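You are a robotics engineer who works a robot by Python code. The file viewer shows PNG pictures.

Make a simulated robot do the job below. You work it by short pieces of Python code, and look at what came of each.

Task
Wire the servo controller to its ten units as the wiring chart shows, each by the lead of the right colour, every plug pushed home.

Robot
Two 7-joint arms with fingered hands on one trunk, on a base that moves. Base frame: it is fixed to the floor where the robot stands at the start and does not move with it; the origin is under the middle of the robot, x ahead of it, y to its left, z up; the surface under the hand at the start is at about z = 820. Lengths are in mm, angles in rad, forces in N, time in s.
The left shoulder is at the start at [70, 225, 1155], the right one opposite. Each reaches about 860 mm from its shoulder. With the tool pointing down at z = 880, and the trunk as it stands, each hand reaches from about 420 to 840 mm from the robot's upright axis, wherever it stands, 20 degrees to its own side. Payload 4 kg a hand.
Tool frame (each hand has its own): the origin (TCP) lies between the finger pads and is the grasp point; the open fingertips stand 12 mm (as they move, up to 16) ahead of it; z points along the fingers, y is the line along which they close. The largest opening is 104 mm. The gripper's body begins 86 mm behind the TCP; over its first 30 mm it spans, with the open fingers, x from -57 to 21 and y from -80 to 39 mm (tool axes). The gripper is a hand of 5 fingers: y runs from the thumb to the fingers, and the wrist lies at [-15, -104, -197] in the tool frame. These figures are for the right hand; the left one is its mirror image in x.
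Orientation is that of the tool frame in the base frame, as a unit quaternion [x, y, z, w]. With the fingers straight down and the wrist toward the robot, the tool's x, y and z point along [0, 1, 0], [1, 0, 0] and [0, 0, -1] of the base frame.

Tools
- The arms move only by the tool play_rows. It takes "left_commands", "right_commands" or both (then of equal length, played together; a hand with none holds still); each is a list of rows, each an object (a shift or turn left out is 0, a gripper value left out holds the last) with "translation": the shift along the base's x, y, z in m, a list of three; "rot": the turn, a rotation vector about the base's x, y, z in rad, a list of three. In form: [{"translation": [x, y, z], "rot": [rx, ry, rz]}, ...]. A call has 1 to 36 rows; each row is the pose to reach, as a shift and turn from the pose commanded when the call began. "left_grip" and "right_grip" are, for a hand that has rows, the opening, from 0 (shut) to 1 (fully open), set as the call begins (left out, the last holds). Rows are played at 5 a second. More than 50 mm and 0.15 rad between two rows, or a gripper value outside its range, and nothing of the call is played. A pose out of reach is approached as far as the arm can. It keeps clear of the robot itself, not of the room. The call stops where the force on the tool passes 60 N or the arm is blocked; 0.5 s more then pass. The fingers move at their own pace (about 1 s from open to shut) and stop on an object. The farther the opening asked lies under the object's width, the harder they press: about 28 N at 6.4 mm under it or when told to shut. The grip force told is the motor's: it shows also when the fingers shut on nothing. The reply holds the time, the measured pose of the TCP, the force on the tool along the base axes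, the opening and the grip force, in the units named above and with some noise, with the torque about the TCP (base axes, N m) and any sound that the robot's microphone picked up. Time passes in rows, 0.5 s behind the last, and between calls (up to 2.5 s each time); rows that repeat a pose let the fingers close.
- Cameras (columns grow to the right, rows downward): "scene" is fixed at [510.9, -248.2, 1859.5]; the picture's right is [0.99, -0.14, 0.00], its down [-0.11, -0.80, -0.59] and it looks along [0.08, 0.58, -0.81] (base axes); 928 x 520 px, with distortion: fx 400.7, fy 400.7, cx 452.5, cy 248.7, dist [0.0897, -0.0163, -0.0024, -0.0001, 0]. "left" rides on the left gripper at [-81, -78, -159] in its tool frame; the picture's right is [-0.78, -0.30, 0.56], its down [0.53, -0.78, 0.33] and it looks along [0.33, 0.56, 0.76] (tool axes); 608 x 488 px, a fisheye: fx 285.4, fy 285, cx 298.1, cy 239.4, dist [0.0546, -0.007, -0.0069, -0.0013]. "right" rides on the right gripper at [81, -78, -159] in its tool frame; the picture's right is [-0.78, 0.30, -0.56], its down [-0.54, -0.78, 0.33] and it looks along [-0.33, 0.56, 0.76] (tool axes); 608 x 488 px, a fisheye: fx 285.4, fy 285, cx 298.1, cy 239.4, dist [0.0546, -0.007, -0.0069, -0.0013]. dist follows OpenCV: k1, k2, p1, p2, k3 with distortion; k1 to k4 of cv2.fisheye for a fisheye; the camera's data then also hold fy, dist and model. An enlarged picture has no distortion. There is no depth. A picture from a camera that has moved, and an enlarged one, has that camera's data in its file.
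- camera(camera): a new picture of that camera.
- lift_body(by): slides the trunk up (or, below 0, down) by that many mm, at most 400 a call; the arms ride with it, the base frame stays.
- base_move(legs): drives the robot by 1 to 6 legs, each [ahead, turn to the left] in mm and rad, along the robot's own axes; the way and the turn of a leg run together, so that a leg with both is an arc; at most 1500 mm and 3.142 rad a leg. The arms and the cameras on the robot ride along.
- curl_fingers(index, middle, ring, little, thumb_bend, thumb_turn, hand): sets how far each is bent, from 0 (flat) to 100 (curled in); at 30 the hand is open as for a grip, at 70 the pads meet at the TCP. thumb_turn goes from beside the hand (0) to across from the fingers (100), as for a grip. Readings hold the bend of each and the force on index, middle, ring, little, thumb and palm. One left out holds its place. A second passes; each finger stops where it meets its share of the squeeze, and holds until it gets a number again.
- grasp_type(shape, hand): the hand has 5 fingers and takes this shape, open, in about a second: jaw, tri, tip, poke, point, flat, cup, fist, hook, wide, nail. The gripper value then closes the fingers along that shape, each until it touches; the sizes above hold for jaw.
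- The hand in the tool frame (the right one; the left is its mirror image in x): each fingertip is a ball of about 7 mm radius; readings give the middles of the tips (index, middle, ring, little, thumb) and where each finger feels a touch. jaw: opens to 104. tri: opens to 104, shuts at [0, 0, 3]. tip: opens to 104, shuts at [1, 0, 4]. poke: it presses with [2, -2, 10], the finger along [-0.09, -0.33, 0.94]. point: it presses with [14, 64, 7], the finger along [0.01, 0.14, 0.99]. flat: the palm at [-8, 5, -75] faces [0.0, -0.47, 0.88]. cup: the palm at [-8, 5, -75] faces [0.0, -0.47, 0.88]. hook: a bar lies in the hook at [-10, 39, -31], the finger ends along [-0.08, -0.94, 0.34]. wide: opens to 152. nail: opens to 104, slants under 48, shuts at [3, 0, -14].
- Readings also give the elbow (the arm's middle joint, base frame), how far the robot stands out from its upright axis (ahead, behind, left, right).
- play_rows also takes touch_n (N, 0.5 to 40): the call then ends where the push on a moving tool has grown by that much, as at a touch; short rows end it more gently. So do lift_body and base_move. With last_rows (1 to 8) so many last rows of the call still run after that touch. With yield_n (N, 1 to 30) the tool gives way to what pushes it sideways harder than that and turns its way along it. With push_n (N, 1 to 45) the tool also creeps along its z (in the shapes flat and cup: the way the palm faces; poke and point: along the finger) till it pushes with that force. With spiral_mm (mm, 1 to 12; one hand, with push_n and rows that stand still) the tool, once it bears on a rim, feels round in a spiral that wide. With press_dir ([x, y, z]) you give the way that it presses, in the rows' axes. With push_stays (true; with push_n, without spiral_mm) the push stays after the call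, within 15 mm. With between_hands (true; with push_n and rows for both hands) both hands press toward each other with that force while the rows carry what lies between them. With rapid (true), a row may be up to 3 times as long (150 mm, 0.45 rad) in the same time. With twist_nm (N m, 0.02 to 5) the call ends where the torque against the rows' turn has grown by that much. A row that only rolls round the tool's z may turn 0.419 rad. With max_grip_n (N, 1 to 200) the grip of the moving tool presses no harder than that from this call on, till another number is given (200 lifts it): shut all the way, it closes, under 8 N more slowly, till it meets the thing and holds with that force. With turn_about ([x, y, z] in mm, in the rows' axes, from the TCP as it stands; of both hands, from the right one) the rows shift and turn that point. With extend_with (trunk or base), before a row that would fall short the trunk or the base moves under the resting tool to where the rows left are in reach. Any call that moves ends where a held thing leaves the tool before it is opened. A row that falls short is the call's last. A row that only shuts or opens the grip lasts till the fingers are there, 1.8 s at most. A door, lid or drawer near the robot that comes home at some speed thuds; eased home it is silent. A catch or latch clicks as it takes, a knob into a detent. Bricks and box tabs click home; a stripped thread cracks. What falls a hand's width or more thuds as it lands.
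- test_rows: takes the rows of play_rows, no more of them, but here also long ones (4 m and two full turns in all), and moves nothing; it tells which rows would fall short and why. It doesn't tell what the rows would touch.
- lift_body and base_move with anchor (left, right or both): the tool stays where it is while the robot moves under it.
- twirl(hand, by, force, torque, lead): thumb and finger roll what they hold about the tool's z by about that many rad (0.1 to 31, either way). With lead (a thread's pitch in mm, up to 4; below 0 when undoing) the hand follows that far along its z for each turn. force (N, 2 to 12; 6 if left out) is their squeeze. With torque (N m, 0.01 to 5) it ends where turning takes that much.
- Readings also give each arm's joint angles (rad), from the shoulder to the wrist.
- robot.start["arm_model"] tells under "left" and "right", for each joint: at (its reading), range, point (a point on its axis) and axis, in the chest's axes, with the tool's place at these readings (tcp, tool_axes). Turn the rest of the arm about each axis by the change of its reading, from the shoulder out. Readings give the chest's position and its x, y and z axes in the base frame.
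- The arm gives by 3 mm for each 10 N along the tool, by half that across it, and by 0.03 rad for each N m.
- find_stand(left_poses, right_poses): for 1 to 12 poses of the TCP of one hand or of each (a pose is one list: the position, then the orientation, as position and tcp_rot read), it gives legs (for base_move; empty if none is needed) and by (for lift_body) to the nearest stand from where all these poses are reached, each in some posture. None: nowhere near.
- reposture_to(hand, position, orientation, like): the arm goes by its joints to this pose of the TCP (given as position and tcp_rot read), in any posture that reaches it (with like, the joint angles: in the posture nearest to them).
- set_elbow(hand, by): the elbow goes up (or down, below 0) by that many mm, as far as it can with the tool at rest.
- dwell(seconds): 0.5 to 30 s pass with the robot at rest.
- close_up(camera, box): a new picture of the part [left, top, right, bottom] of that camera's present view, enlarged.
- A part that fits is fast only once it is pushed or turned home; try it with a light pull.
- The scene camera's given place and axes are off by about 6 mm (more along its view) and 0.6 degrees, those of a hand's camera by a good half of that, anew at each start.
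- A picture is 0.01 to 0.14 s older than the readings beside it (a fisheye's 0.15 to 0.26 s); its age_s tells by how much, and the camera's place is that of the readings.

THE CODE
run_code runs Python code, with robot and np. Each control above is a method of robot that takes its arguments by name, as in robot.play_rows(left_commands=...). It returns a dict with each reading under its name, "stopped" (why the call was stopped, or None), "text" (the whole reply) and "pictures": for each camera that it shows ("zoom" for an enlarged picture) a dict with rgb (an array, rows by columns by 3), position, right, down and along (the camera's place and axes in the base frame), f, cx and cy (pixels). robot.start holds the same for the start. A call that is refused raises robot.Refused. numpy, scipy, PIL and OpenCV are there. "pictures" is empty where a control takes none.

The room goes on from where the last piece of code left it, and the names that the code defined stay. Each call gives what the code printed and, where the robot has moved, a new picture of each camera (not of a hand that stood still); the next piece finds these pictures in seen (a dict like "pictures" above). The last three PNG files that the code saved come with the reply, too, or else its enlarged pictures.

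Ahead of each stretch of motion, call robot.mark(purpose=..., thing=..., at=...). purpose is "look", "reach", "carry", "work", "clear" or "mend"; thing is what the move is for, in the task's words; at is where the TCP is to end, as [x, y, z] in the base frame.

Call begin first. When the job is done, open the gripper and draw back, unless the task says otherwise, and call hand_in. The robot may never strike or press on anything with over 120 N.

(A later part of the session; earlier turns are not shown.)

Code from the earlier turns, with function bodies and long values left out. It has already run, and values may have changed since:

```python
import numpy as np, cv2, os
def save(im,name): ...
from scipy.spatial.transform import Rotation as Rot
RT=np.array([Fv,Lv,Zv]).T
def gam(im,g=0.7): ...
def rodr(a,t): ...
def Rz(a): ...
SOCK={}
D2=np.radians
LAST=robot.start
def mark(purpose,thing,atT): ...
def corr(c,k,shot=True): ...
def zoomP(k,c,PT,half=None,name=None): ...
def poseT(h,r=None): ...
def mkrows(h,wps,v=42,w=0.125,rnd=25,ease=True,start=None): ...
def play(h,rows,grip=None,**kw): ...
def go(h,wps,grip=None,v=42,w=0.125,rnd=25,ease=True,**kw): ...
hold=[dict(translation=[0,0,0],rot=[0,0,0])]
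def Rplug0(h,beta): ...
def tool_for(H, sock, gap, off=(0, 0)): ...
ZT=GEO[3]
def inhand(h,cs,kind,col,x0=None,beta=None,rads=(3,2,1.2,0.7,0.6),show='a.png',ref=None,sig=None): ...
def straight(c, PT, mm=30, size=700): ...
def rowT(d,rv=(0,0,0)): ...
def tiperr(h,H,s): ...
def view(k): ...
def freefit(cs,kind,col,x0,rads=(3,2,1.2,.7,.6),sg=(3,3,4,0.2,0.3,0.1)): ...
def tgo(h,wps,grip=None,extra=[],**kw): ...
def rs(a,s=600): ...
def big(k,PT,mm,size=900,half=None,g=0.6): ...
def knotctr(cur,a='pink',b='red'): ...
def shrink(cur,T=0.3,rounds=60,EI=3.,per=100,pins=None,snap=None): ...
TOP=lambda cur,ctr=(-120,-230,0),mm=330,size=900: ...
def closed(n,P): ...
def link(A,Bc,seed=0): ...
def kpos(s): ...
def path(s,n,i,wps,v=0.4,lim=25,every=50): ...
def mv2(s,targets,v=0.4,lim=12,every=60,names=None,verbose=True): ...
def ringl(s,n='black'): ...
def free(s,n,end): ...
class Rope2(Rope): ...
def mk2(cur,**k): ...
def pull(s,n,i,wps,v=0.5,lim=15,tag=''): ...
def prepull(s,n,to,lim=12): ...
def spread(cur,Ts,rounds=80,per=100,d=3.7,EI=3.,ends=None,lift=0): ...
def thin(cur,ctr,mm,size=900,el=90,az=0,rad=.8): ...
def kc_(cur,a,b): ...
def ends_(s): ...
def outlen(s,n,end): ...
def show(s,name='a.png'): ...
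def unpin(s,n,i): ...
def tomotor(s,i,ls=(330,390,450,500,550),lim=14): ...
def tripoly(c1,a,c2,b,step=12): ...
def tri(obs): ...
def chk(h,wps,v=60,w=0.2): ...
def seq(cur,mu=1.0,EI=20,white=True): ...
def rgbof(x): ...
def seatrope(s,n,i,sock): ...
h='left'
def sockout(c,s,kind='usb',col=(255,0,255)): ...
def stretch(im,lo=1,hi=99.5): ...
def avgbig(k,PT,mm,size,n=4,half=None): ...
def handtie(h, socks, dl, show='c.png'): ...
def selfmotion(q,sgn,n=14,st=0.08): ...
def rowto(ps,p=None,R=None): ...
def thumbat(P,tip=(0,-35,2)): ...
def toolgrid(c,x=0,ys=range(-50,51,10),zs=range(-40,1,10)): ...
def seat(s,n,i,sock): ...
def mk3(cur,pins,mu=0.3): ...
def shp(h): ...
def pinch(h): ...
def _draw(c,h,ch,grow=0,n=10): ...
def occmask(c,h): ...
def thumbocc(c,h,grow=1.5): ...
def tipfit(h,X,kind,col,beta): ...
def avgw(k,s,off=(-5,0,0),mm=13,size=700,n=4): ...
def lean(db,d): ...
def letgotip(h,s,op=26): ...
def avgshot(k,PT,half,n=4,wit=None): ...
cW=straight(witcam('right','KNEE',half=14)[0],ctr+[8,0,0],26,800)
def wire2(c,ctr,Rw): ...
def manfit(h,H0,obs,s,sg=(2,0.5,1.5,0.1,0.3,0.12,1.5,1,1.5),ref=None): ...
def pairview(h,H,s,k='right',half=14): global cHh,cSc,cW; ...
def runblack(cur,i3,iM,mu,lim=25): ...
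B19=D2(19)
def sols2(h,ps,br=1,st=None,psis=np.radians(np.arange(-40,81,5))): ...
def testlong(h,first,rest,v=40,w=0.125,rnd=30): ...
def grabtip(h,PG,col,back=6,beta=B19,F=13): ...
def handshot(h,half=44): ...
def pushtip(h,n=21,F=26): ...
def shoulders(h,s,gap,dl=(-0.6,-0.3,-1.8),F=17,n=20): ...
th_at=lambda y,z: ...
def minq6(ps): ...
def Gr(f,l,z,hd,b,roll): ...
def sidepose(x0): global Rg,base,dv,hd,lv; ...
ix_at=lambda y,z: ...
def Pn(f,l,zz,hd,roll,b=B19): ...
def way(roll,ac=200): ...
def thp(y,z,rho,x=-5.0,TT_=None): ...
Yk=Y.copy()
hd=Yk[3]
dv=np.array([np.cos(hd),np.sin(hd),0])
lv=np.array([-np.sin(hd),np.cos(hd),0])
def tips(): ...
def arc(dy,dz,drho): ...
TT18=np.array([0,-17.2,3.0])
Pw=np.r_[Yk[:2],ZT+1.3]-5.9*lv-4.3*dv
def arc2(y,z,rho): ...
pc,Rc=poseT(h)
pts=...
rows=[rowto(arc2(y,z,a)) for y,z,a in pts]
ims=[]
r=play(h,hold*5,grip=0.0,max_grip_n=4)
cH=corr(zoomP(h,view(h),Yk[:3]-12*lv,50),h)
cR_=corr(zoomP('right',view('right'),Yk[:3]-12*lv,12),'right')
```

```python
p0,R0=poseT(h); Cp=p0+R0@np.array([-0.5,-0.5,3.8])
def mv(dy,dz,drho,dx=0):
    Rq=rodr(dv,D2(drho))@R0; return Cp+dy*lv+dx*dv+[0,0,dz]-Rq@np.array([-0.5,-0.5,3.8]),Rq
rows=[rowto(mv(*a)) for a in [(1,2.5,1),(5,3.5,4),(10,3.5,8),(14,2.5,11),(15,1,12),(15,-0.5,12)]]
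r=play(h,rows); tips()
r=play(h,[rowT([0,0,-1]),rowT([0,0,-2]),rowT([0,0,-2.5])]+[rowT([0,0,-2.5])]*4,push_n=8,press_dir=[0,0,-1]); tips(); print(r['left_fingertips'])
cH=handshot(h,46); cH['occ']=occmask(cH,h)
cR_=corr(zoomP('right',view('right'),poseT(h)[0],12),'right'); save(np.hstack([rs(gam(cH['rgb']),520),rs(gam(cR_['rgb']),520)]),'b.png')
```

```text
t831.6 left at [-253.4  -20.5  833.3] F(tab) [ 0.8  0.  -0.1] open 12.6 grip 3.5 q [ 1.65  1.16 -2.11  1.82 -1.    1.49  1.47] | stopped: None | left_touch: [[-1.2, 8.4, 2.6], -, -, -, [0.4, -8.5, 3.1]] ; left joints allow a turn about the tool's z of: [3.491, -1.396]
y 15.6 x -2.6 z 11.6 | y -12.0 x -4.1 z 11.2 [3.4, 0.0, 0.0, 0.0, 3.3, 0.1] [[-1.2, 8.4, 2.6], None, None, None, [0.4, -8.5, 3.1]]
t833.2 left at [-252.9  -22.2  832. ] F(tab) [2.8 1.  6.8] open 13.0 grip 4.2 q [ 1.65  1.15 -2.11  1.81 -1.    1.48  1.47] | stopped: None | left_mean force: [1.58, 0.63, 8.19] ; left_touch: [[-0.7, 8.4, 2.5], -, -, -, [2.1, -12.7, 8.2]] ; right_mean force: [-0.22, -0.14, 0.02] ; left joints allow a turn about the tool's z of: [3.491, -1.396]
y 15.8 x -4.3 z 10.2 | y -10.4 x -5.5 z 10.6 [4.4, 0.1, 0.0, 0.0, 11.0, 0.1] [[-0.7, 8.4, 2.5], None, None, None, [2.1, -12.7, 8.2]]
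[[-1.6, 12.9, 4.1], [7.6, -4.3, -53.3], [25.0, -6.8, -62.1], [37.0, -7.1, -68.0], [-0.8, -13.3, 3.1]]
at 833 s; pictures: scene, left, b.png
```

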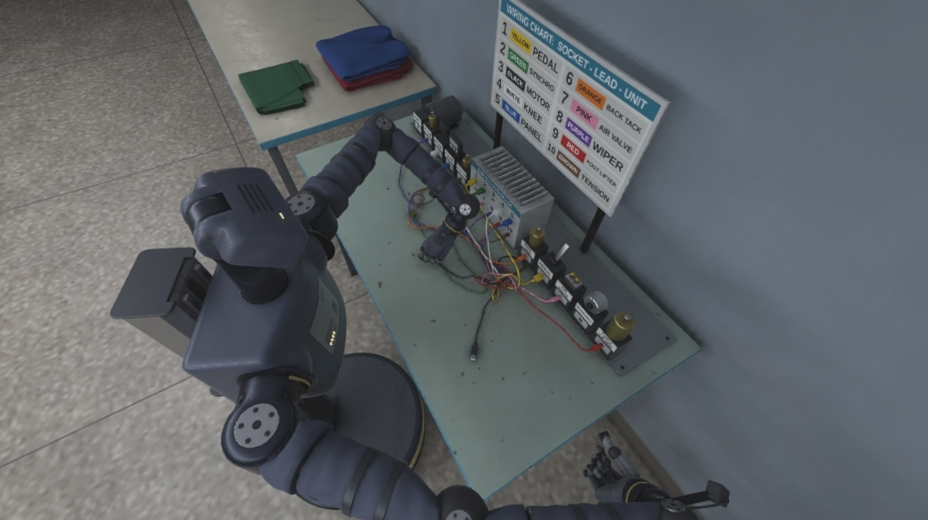

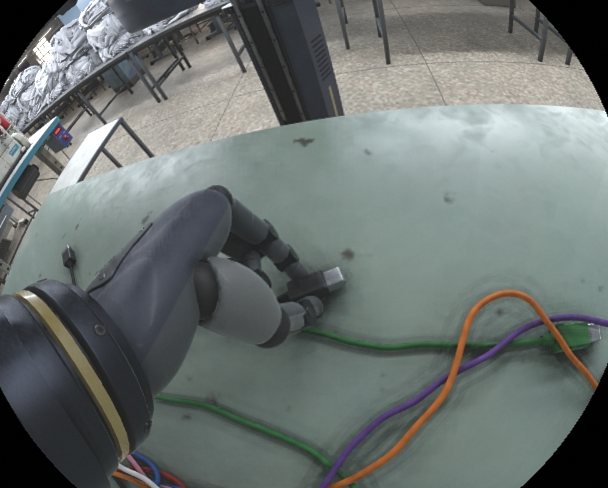

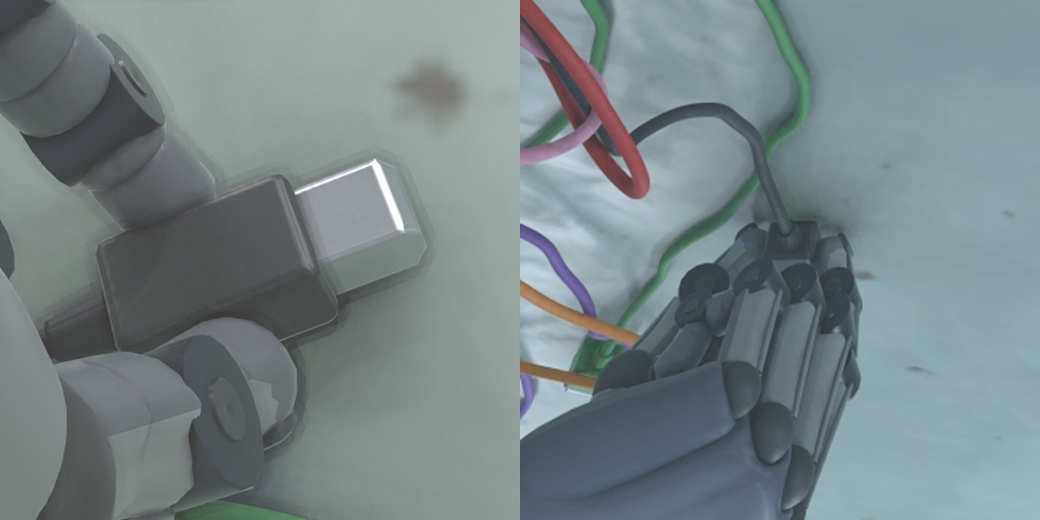

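```python
p,R=poseT(h); ims=[]
for t0 in (-20,-10,0):
    Y,i1=freefit([cH],'usb','black',np.r_[(p+R@[-4,-0.5,5])[:2],ZT+9.5,D2(108),0,D2(t0)],sg=(3,3,1.0,0.15,0.1,0.2),rads=(4,3,2,1.2,.7,.6)); ims.append(i1[0])
    Rp=Rz(Y[3])@rodr([0,1,0],Y[4])@rodr([1,0,0],Y[5])
    print('index',(Rp.T@(p+R@np.array([-1.2,12.9,4.1])-Y[:3])).round(1),'thumb',(Rp.T@(p+R@np.array([-0.5,-13.8,3.2])-Y[:3])).round(1))
save(np.hstack(ims),'a.png')
```

```text
[-254.8  -16.1  827.7] [109.8  -1.3 -20.1] sd [0.4 0.2 0.8] [0.5 1.  2.2]
index [-3.8 12.   5.7] thumb [ -3.  -13.2  -3.2]
[-254.9  -16.1  827.6] [109.8  -1.3 -19.5] sd [0.4 0.2 0.8] [0.5 1.  2.3]
index [-3.8 11.9  5.7] thumb [ -2.9 -13.3  -3. ]
[-255.1  -15.9  827.4] [111.5   2.2 -18.2] sd [0.3 0.2 0.8] [0.6 1.2 1.9]
index [-3.8 12.1  5.4] thumb [ -3.7 -13.4  -2.6]
at 833 s; pictures: a.png
```

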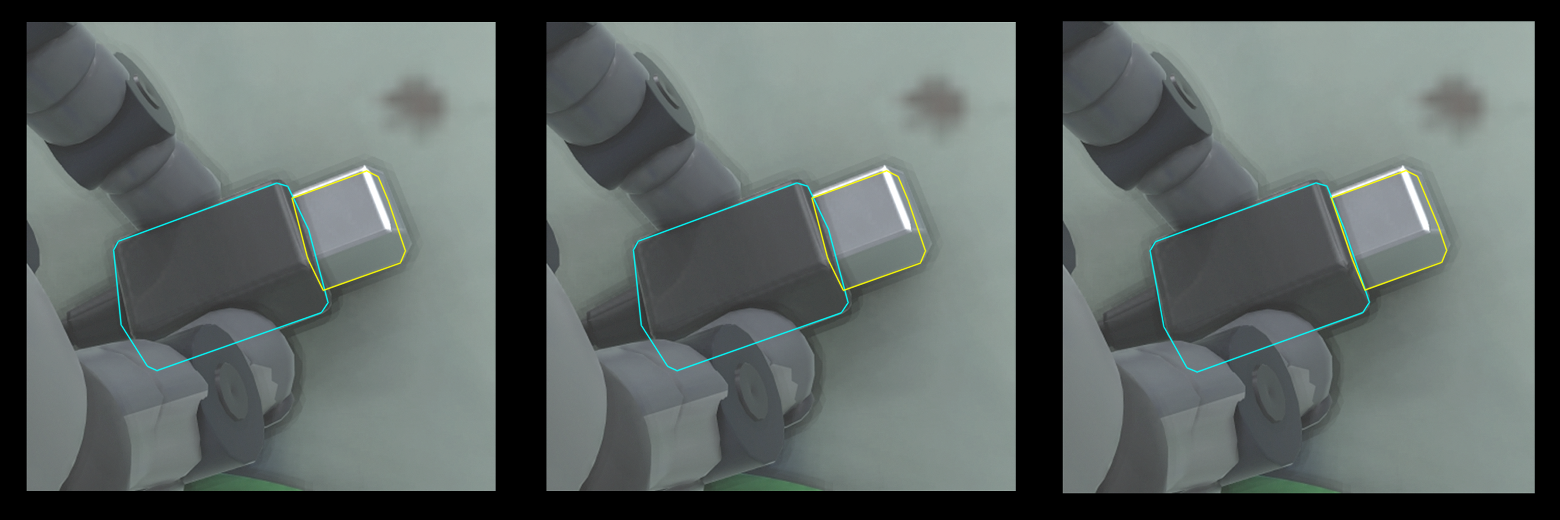

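```python
mark('carry','black plug to socket 3',SOCK['3']+[-45,0,0])
r=play(h,[rowT([0,0,1.5]),rowT([0,0,3]),rowT([0,0,3.5]),rowT([0,0,3.5]),rowT([0,0,3.5])],grip=0.0,max_grip_n=13); tips(); print(r['left_fingertips'])
cH=handshot(h,46); p,R=poseT(h)
Rp=Rz(Y[3])@rodr([0,1,0],Y[4])@rodr([1,0,0],Y[5]); e=Rot.from_matrix(Rplug0(h,B19).T@R.T@Rp).as_euler('ZYX')
x0=np.r_[R.T@(Y[:3]+[0,0,2]-p),e]; print(x0[:3],np.degrees(e))
H0=inhand(h,[cH],'usb','black',x0,beta=B19,sig=[3,0.7,2,0.2,0.2,0.2],rads=(3,2,1.2,.7,.6))
```

```text
t834.4 left at [-255.5  -21.4  833.9] F(tab) [-0.4 -0.2  1.2] open 9.1 grip 6.3 q [ 1.65  1.16 -2.1   1.82 -1.    1.49  1.48] | stopped: None | left_mean force: [0.04, -0.14, 1.36] ; left_touch: [[-0.3, 9.5, 4.2], -, -, -, [0.1, -9.3, 4.6]] ; right_mean force: [0.18, 0.02, 0.54] ; left joints allow a turn about the tool's z of: [3.491, -1.396]
y 17.8 x -4.5 z 12.1 | y -9.4 x -4.2 z 12.5 [5.8, 0.0, 0.0, 0.1, 6.5, 0.0] [[-0.3, 9.5, 4.2], None, None, None, [0.1, -9.3, 4.6]]
[[0.3, 12.9, 3.5], [8.0, -2.8, -57.2], [25.0, -4.6, -65.8], [36.9, -6.2, -70.3], [-0.4, -14.3, 2.9]]
[-3.025 -1.705  5.791] [ -2.177   2.138 -19.097]
in hand: centre [-3.5  -1.35  5.7 ] pinch in plug [-4.1 -0.2  1.4] yaw pitch roll [ -5.   -1.5 -22. ] sd [0.41 0.49 0.91] [0.5 1.1 2.3]
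at 834 s; pictures: scene, left, a.png
```

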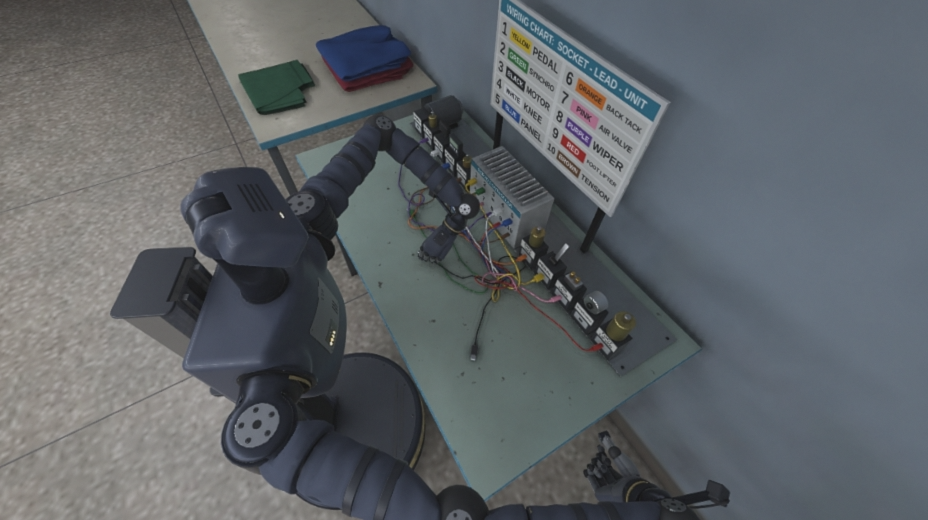

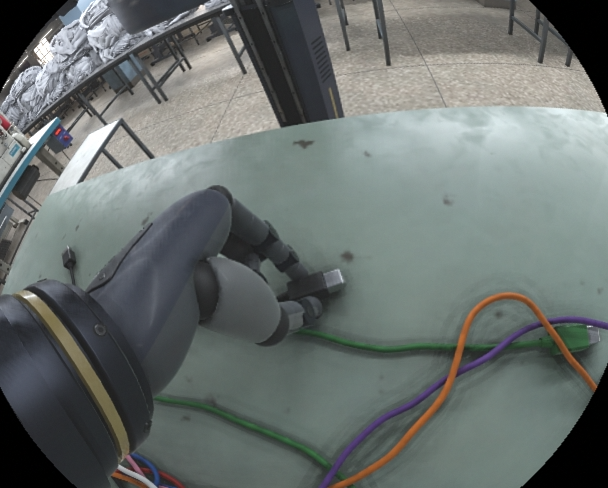

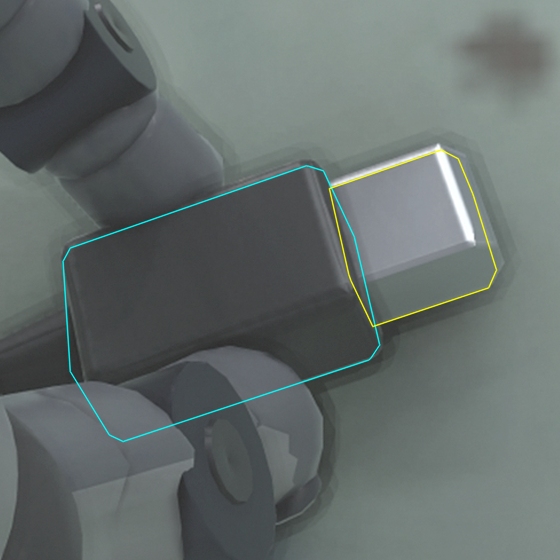

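```python
p,R=poseT(h); ctr=p+R@H0['c']; Rw=R@H0['R']
cHh=straight(handshot(h),ctr+Rw[:,0]*5,24,800); cHh['rgb']=stretch(cHh['rgb']).copy()
save(np.hstack([cHh['rgb'],wire2(cHh,ctr,Rw)]),'a.png')
```

```text
at 834 s; pictures: a.png
```

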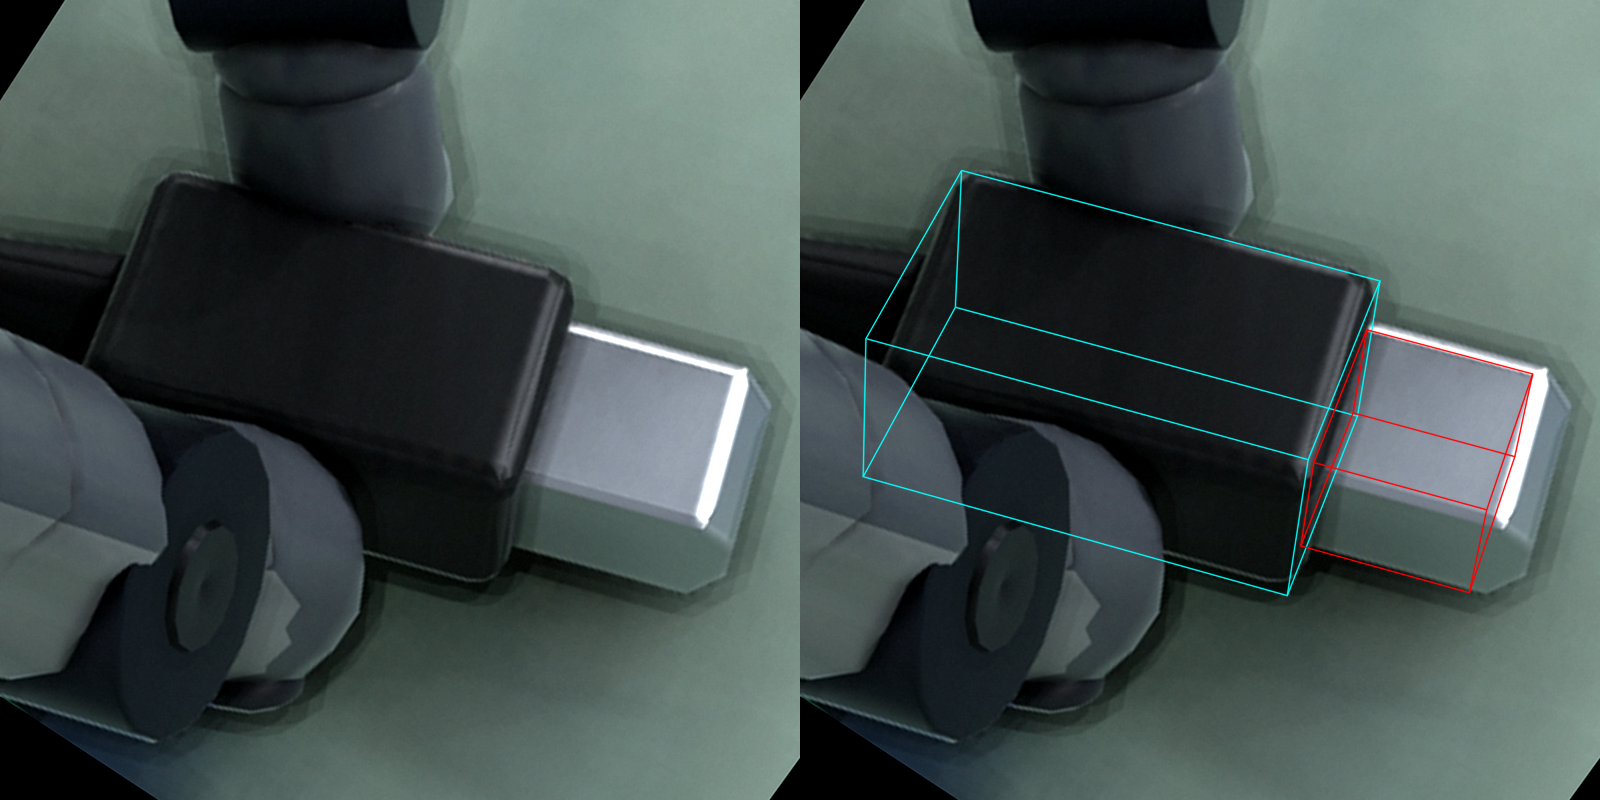

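```python
obs=[(cHh,{'b:LT':[(200,178),(540,267)],'b:RT':[(130,378),(490,480)],'b:RB':[(370,551),(480,579)],'b:Ft':[(560,290),(511,465)],'b:Rt':[(163,195),(101,345)],'s:LT':[(580,327),(735,368)],'s:RT':[(535,482),(695,525)],'s:RB':[(525,551),(680,592)]})]
H0=manfit(h,H0,obs,'3',sg=(2,0.6,1.5,0.1,0.3,0.3,1.5,1,1.5))
tp=np.array(LAST['left_fingertips']); print([(H0['R'].T@(t-H0['c'])).round(1) for t in tp[[0,4]]])
```

```text
in hand [-2.5  0.3  8.8] ypr [ -4.    0.  -12.2] delta [0. 0. 0.] res [ 0.   0.1 -0.2  0.1 -0.3 -0.4 -0.6 -0.1  0.3  0.5  0.   0.1 -0.  -0.   0.2  0.1]
tip depth -266.7 left 11.0 up -101.2 | yaw 53.9 pitch -0.1 roll -11.3
[array([-5.2, 11.1,  6.6]), array([ -2.9, -15.5,   1.7])]
at 834 s; pictures: a.png
```

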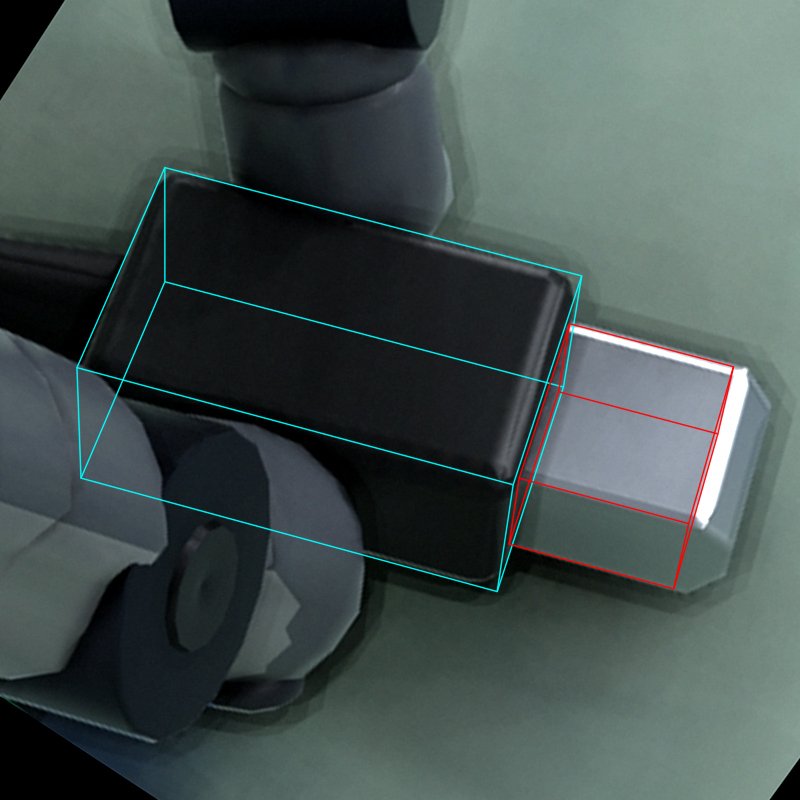

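```python
def Hx(x,col='black',beta=B19): 
    x=np.array(x,float); return dict(x=x,c=x[:3].copy(),R=Rplug0(h,beta)@Rz(x[3])@rodr([0,1,0],x[4])@rodr([1,0,0],x[5]),kind='usb',col=col,beta=beta)
H0=Hx([-3.2,-0.9,6.4,D2(-4),0,D2(-12.5)]); H=H0; s='3'
Pt,Rt=tool_for(H,s,17)
wps=[Pn(-238,-18,55,105,3),Pn(-195,-12,112,72,6),Pn(-112,-8,135,22,10),(Pt+[-14,0,6],Rt),(Pt,Rt)]
rows=mkrows(h,wps+[tool_for(H,s,-20)],v=30,w=0.11,rnd=30); print(len(rows),robot.test_rows(left_commands=rows)['text'][:300])
a=big('right',SOCK['3']+[-40,0,-20],130,800); b=big('scene',SOCK['3']+[-40,0,-20],130,800); sockout(a,'3'); sockout(b,'3'); save(np.hstack([a['rgb'],b['rgb']]),'a.png')
```

```text
22 every row is in reach
left fingertips at the last pose, as now bent (base frame): [[739.0, 595.0, 931.0], [725.0, 558.0, 982.0], [710.0, 548.0, 982.0], [699.0, 540.0, 982.0], [751.0, 571.0, 926.0]]
at 834 s; pictures: scene, a.png
```

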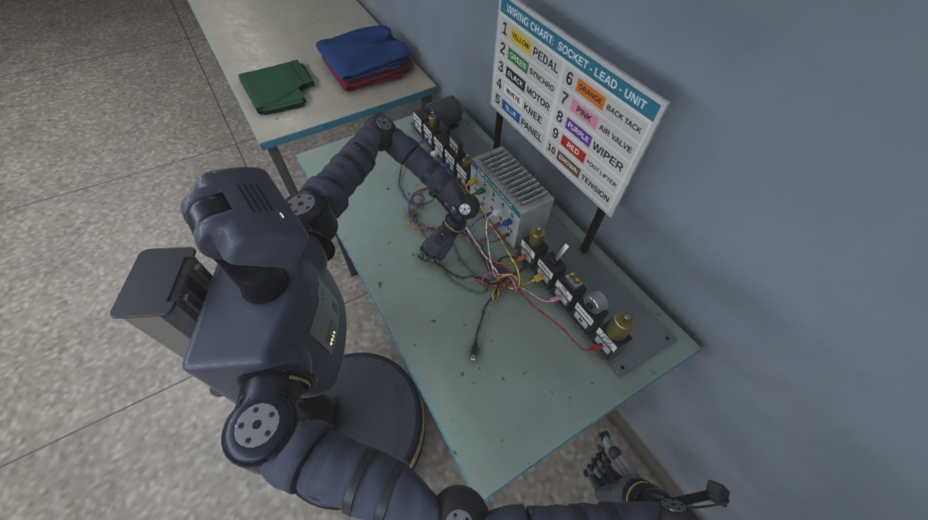

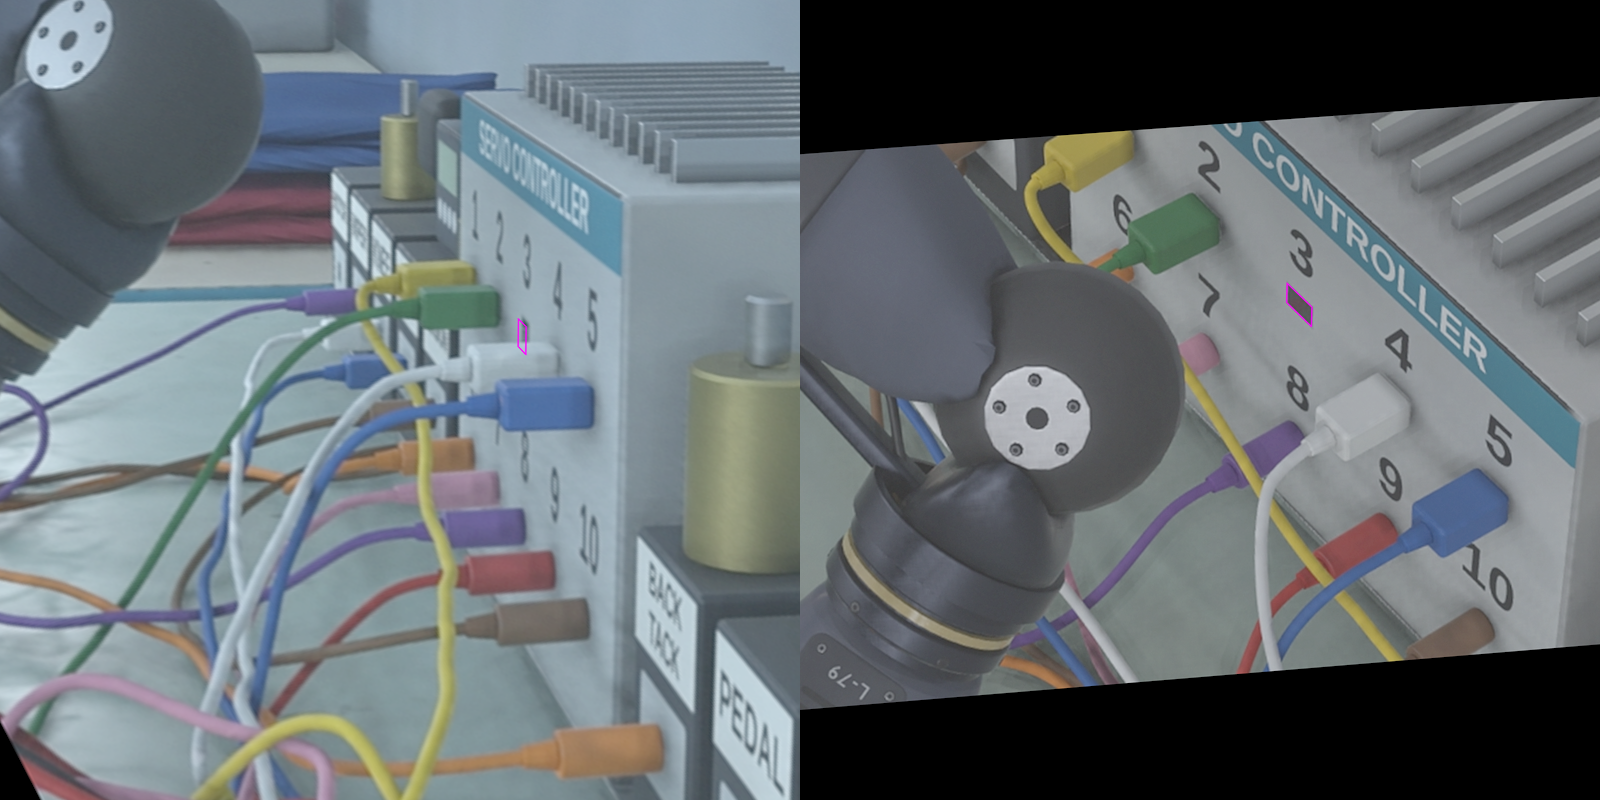

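```python
mark('carry','black plug to socket 3',Pt)
r=tgo(h,wps,grip=0.0,max_grip_n=19,v=24,w=0.10,rnd=35); print(r['left_fingertips'][0],r['left_fingertips'][4],r['left_finger forces'])
p,R=poseT(h); ctr=p+R@H0['c']; Rw=R@H0['R']
cHh=straight(handshot(h),ctr+Rw[:,0]*5,24,800); cHh['rgb']=stretch(cHh['rgb']).copy()
pairview(h,H,s); save(np.hstack([cHh['rgb'],wire2(cHh,ctr,Rw)]),'b.png')
```

```text
t839.3 left at [-46.5  -4.6 933.3] F(tab) [-0.6 -0.3 -0.7] open 11.6 grip 8.8 q [ 1.98  0.8  -2.37  1.76 -1.84  1.85 -0.11] | stopped: None | left_touch: [[-1.6, 7.8, 3.1], -, -, -, [-0.6, -9.1, 4.6]] ; left joints allow a turn about the tool's z of: [2.443, -3.491]
[-0.2, 11.7, 4.3] [-1.4, -14.7, 2.7] [8.5, 0.1, 0.0, 0.1, 8.7, 0.1]
witness: stored pose only
at 840 s; pictures: scene, left, a.png, b.png
```

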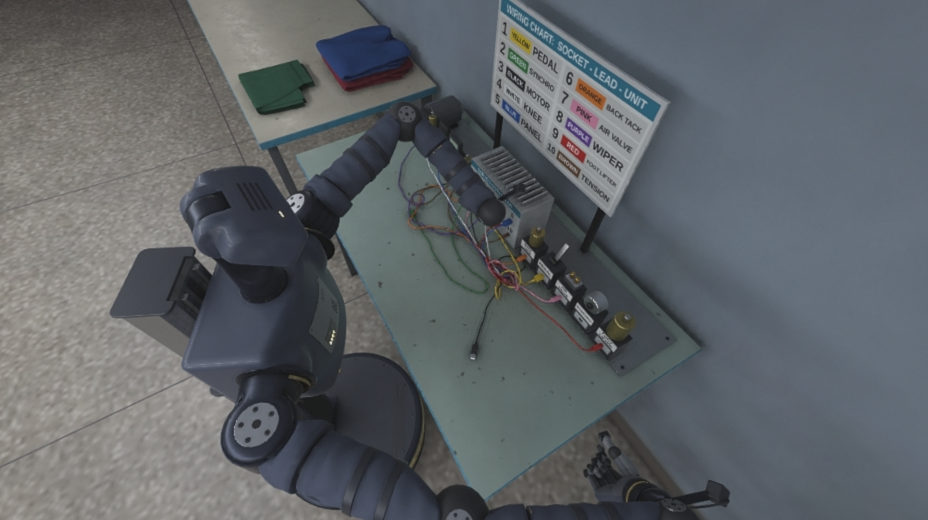

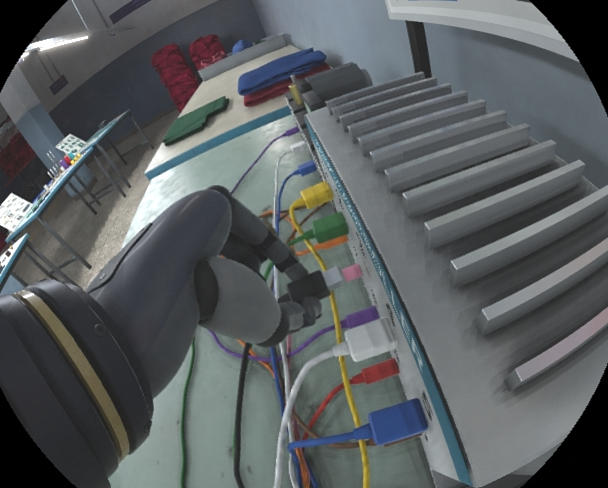

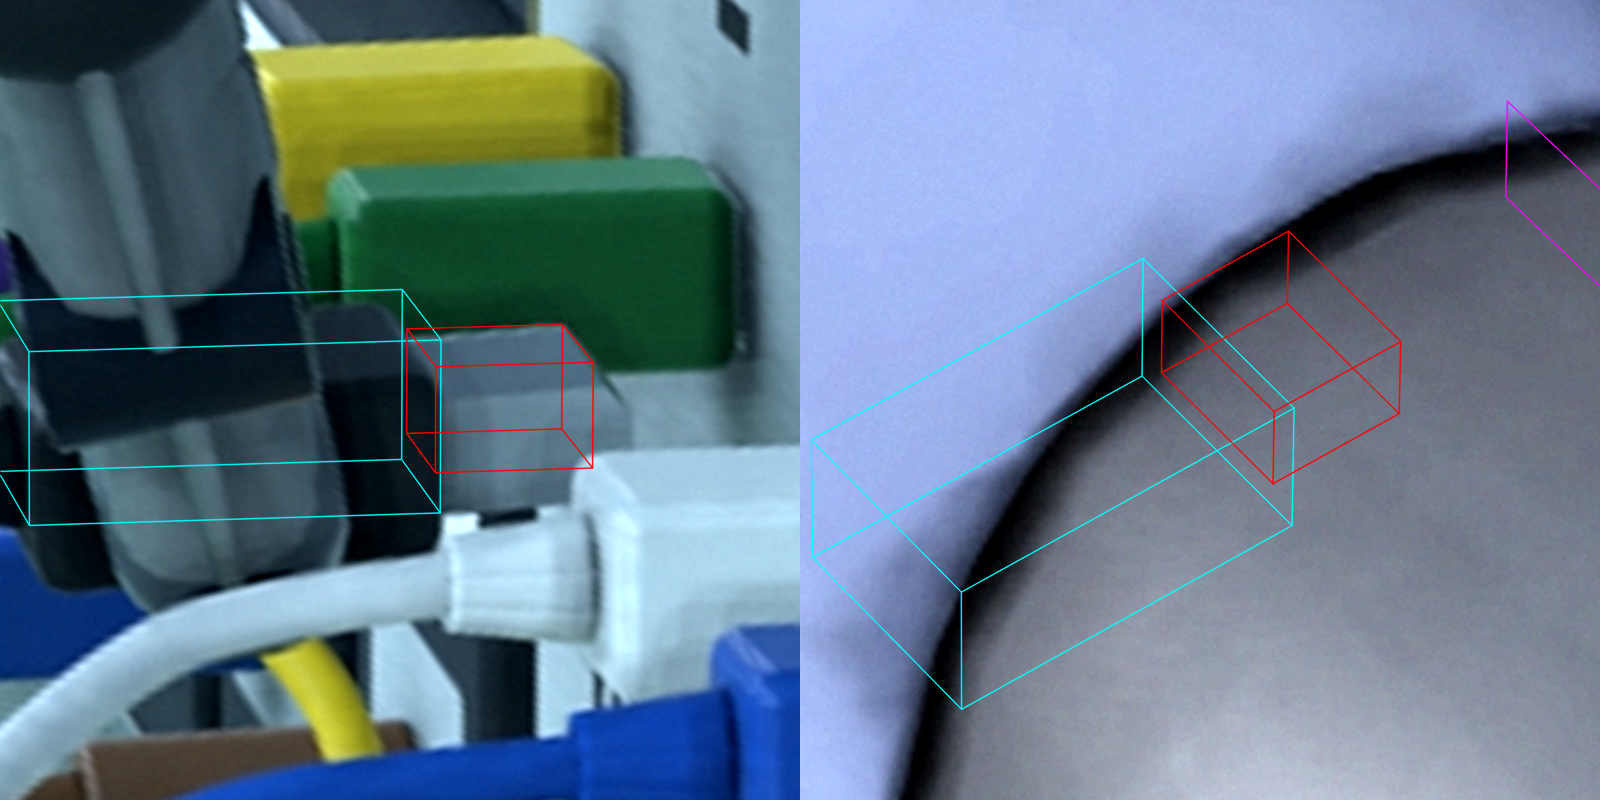

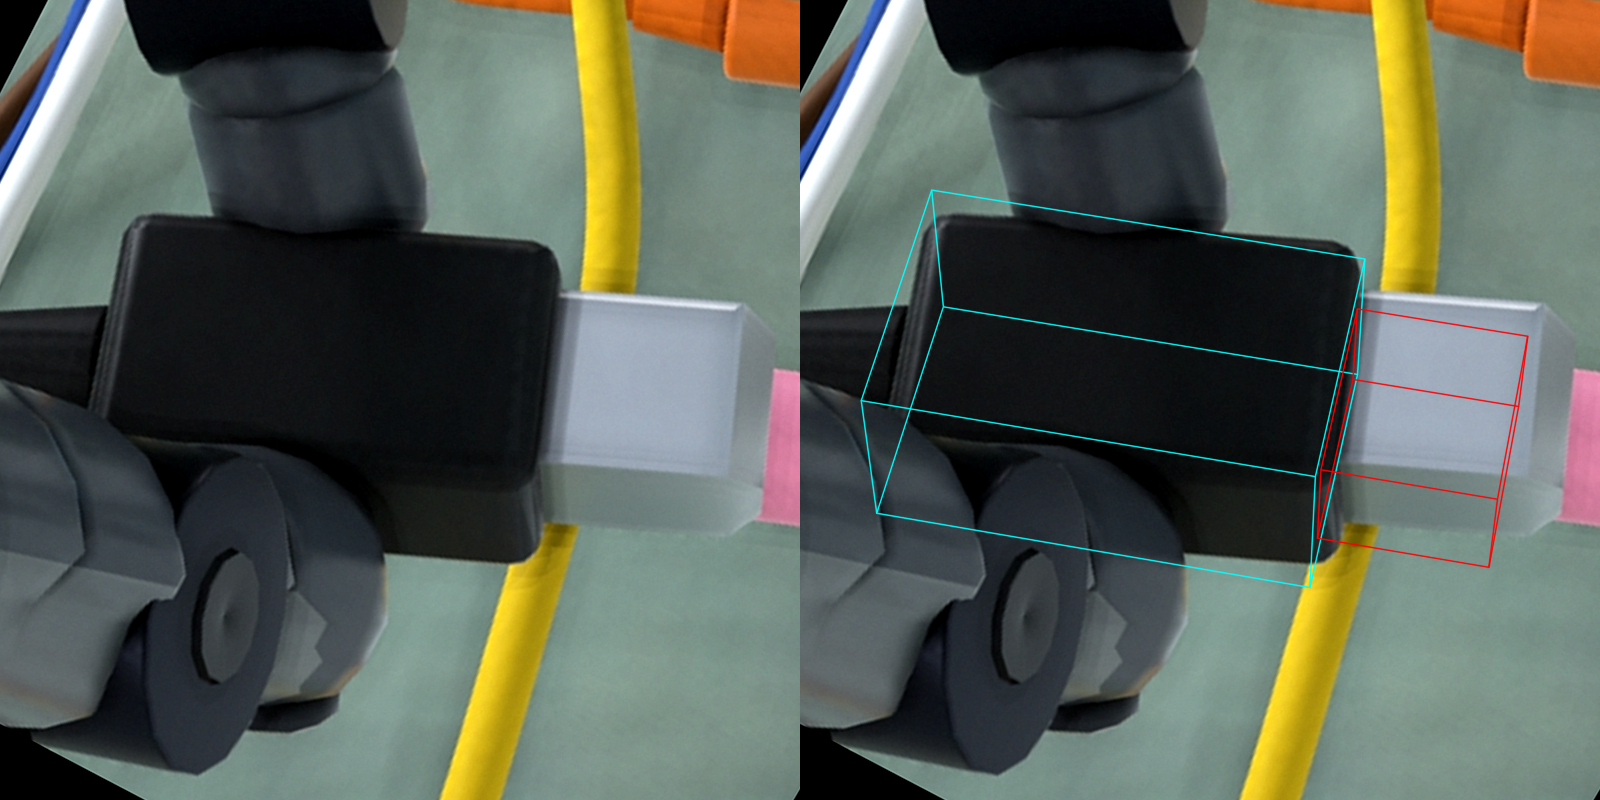

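```python
obs=[(cHh,{'b:LT':[(145,214),(530,239)],'b:RT':[(400,478),(520,487)],'b:RB':[(390,554),(520,564)],'b:Ft':[(556,270),(536,470)],'b:Rt':[(124,235),(93,400)],'s:LT':[(565,291),(738,303)],'s:RT':[(548,461),(725,474)],'s:RB':[(548,522),(720,535)]}),
     (cW,{'b:LT':[(320,305),(380,305)],'b:RT':[(330,379),(430,377)],'b:RB':[(355,561),(430,557)],'b:Fr':[(440,400),(440,500)],'s:LT':[(420,331),(560,325)],'s:RT':[(450,392),(595,387)],'s:RB':[(450,513),(570,510)]})]
H=manfit(h,H0,obs,s,sg=(2,0.4,1.5,0.2,0.3,0.3,1.5,1,1.5),ref=np.r_[-3.6,-1.4,6.0,0,0,D2(-6),0,0,0])
dl=handtie(h,['2','4','5'],H['delta'])
```

```text
in hand [-3.8 -1.1  6.3] ypr [ 2.1  0.4 -4.6] delta [-0.9 -1.  -2. ] res [-0.   0.   0.4  0.4 -0.2 -0.2  0.1 -0.1  0.2 -0.1  0.1  0.1 -0.4 -0.4 -0.   0.   0.1  0.3 -0.7 -0.4  0.5  0.6 -0.1  0.1 -0.5 -0.3 -0.7 -0.3  0.6  1. ]
tip depth -16.9 left 1.7 up -0.7 | yaw 6.1 pitch 0.9 roll 8.4
2 hand delta [-0.4 -0.  -2.4] sd [0.1 0.3 0.2]
4 hand delta [-0.9 -0.3 -2.2] sd [0.1 0.1 0.2]
5 hand delta [-0.8 -1.3 -2. ] sd [0.  0.  0.2]
at 840 s; pictures: a.png, c.png
```

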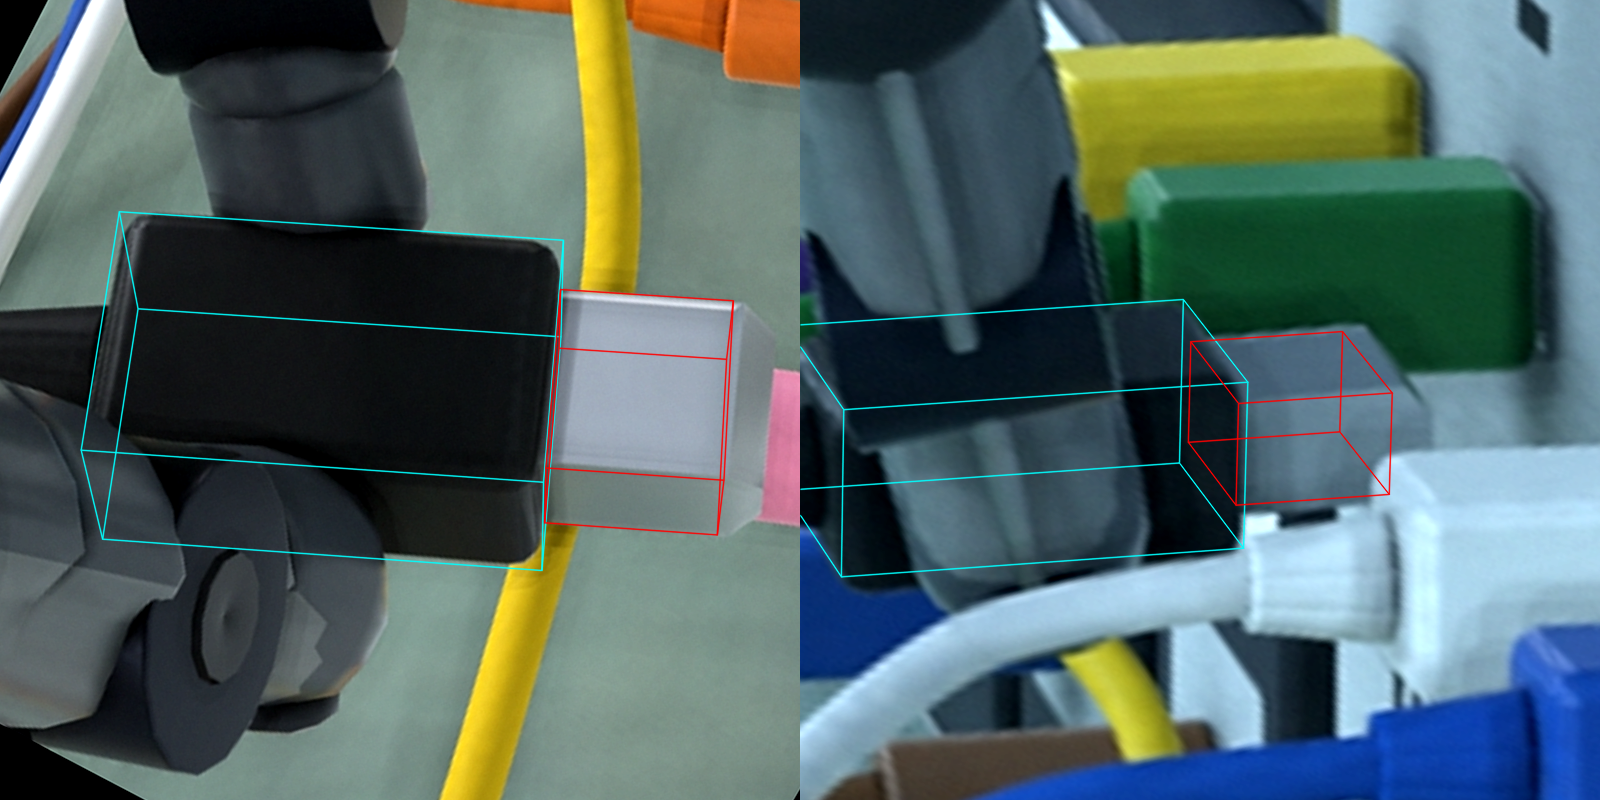

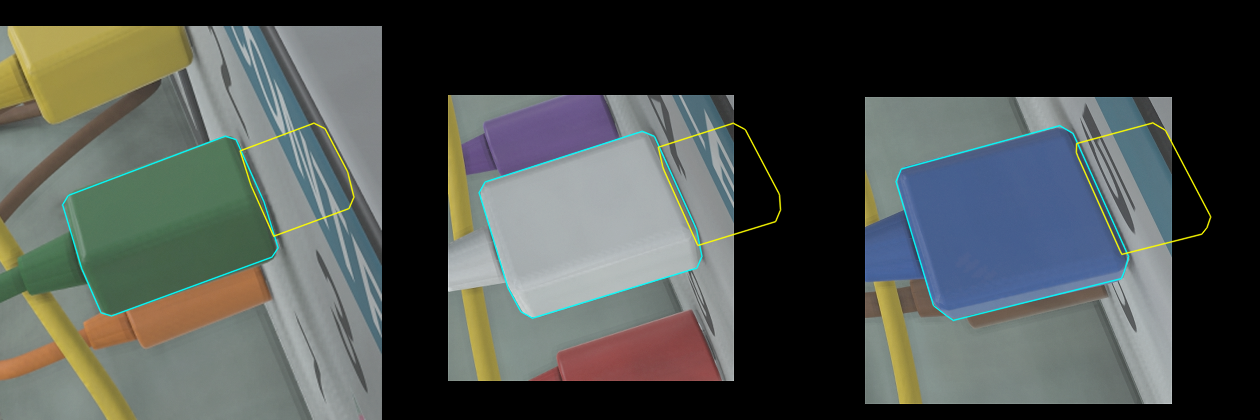

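```python
p,R=poseT(h); H0=Hx(H['x']); dlt=np.array([-0.8,-0.4,-2.1]); H=dict(H0); H['c']=H0['c']+R.T@dlt; H['delta']=dlt
r=go(h,[tool_for(H,s,5)],v=6,w=0.045,touch_n=4); tiperr(h,H,s)
def views2():
    global cHh
    p,R=poseT(h); ctr=p+R@H0['c']; Rw=R@H0['R']
    cHh=straight(handshot(h),ctr+Rw[:,0]*5,24,800); cHh['rgb']=stretch(cHh['rgb']).copy()
    pairview(h,H,s); save(np.hstack([wire2(cHh,ctr,Rw),cW['rgb']]),'b.png')
views2()
```

```text
t841.4 left at [-36.5  -3.6 933.1] F(tab) [ 0.   0.1 -0.5] open 11.5 grip 8.4 q [ 2.    0.95 -2.3   1.82 -1.94  1.75 -0.23] | stopped: None | left_touch: [[-0.8, 7.6, 3.8], -, -, -, [0.7, -9.4, 3.4]] ; left joints allow a turn about the tool's z of: [2.269, -3.665]
tip depth -7.0 left -0.8 up -1.2 | yaw 0.2 pitch -0.0 roll -0.3
witness: stored pose only
at 842 s; pictures: scene, left, a.png, b.png
```

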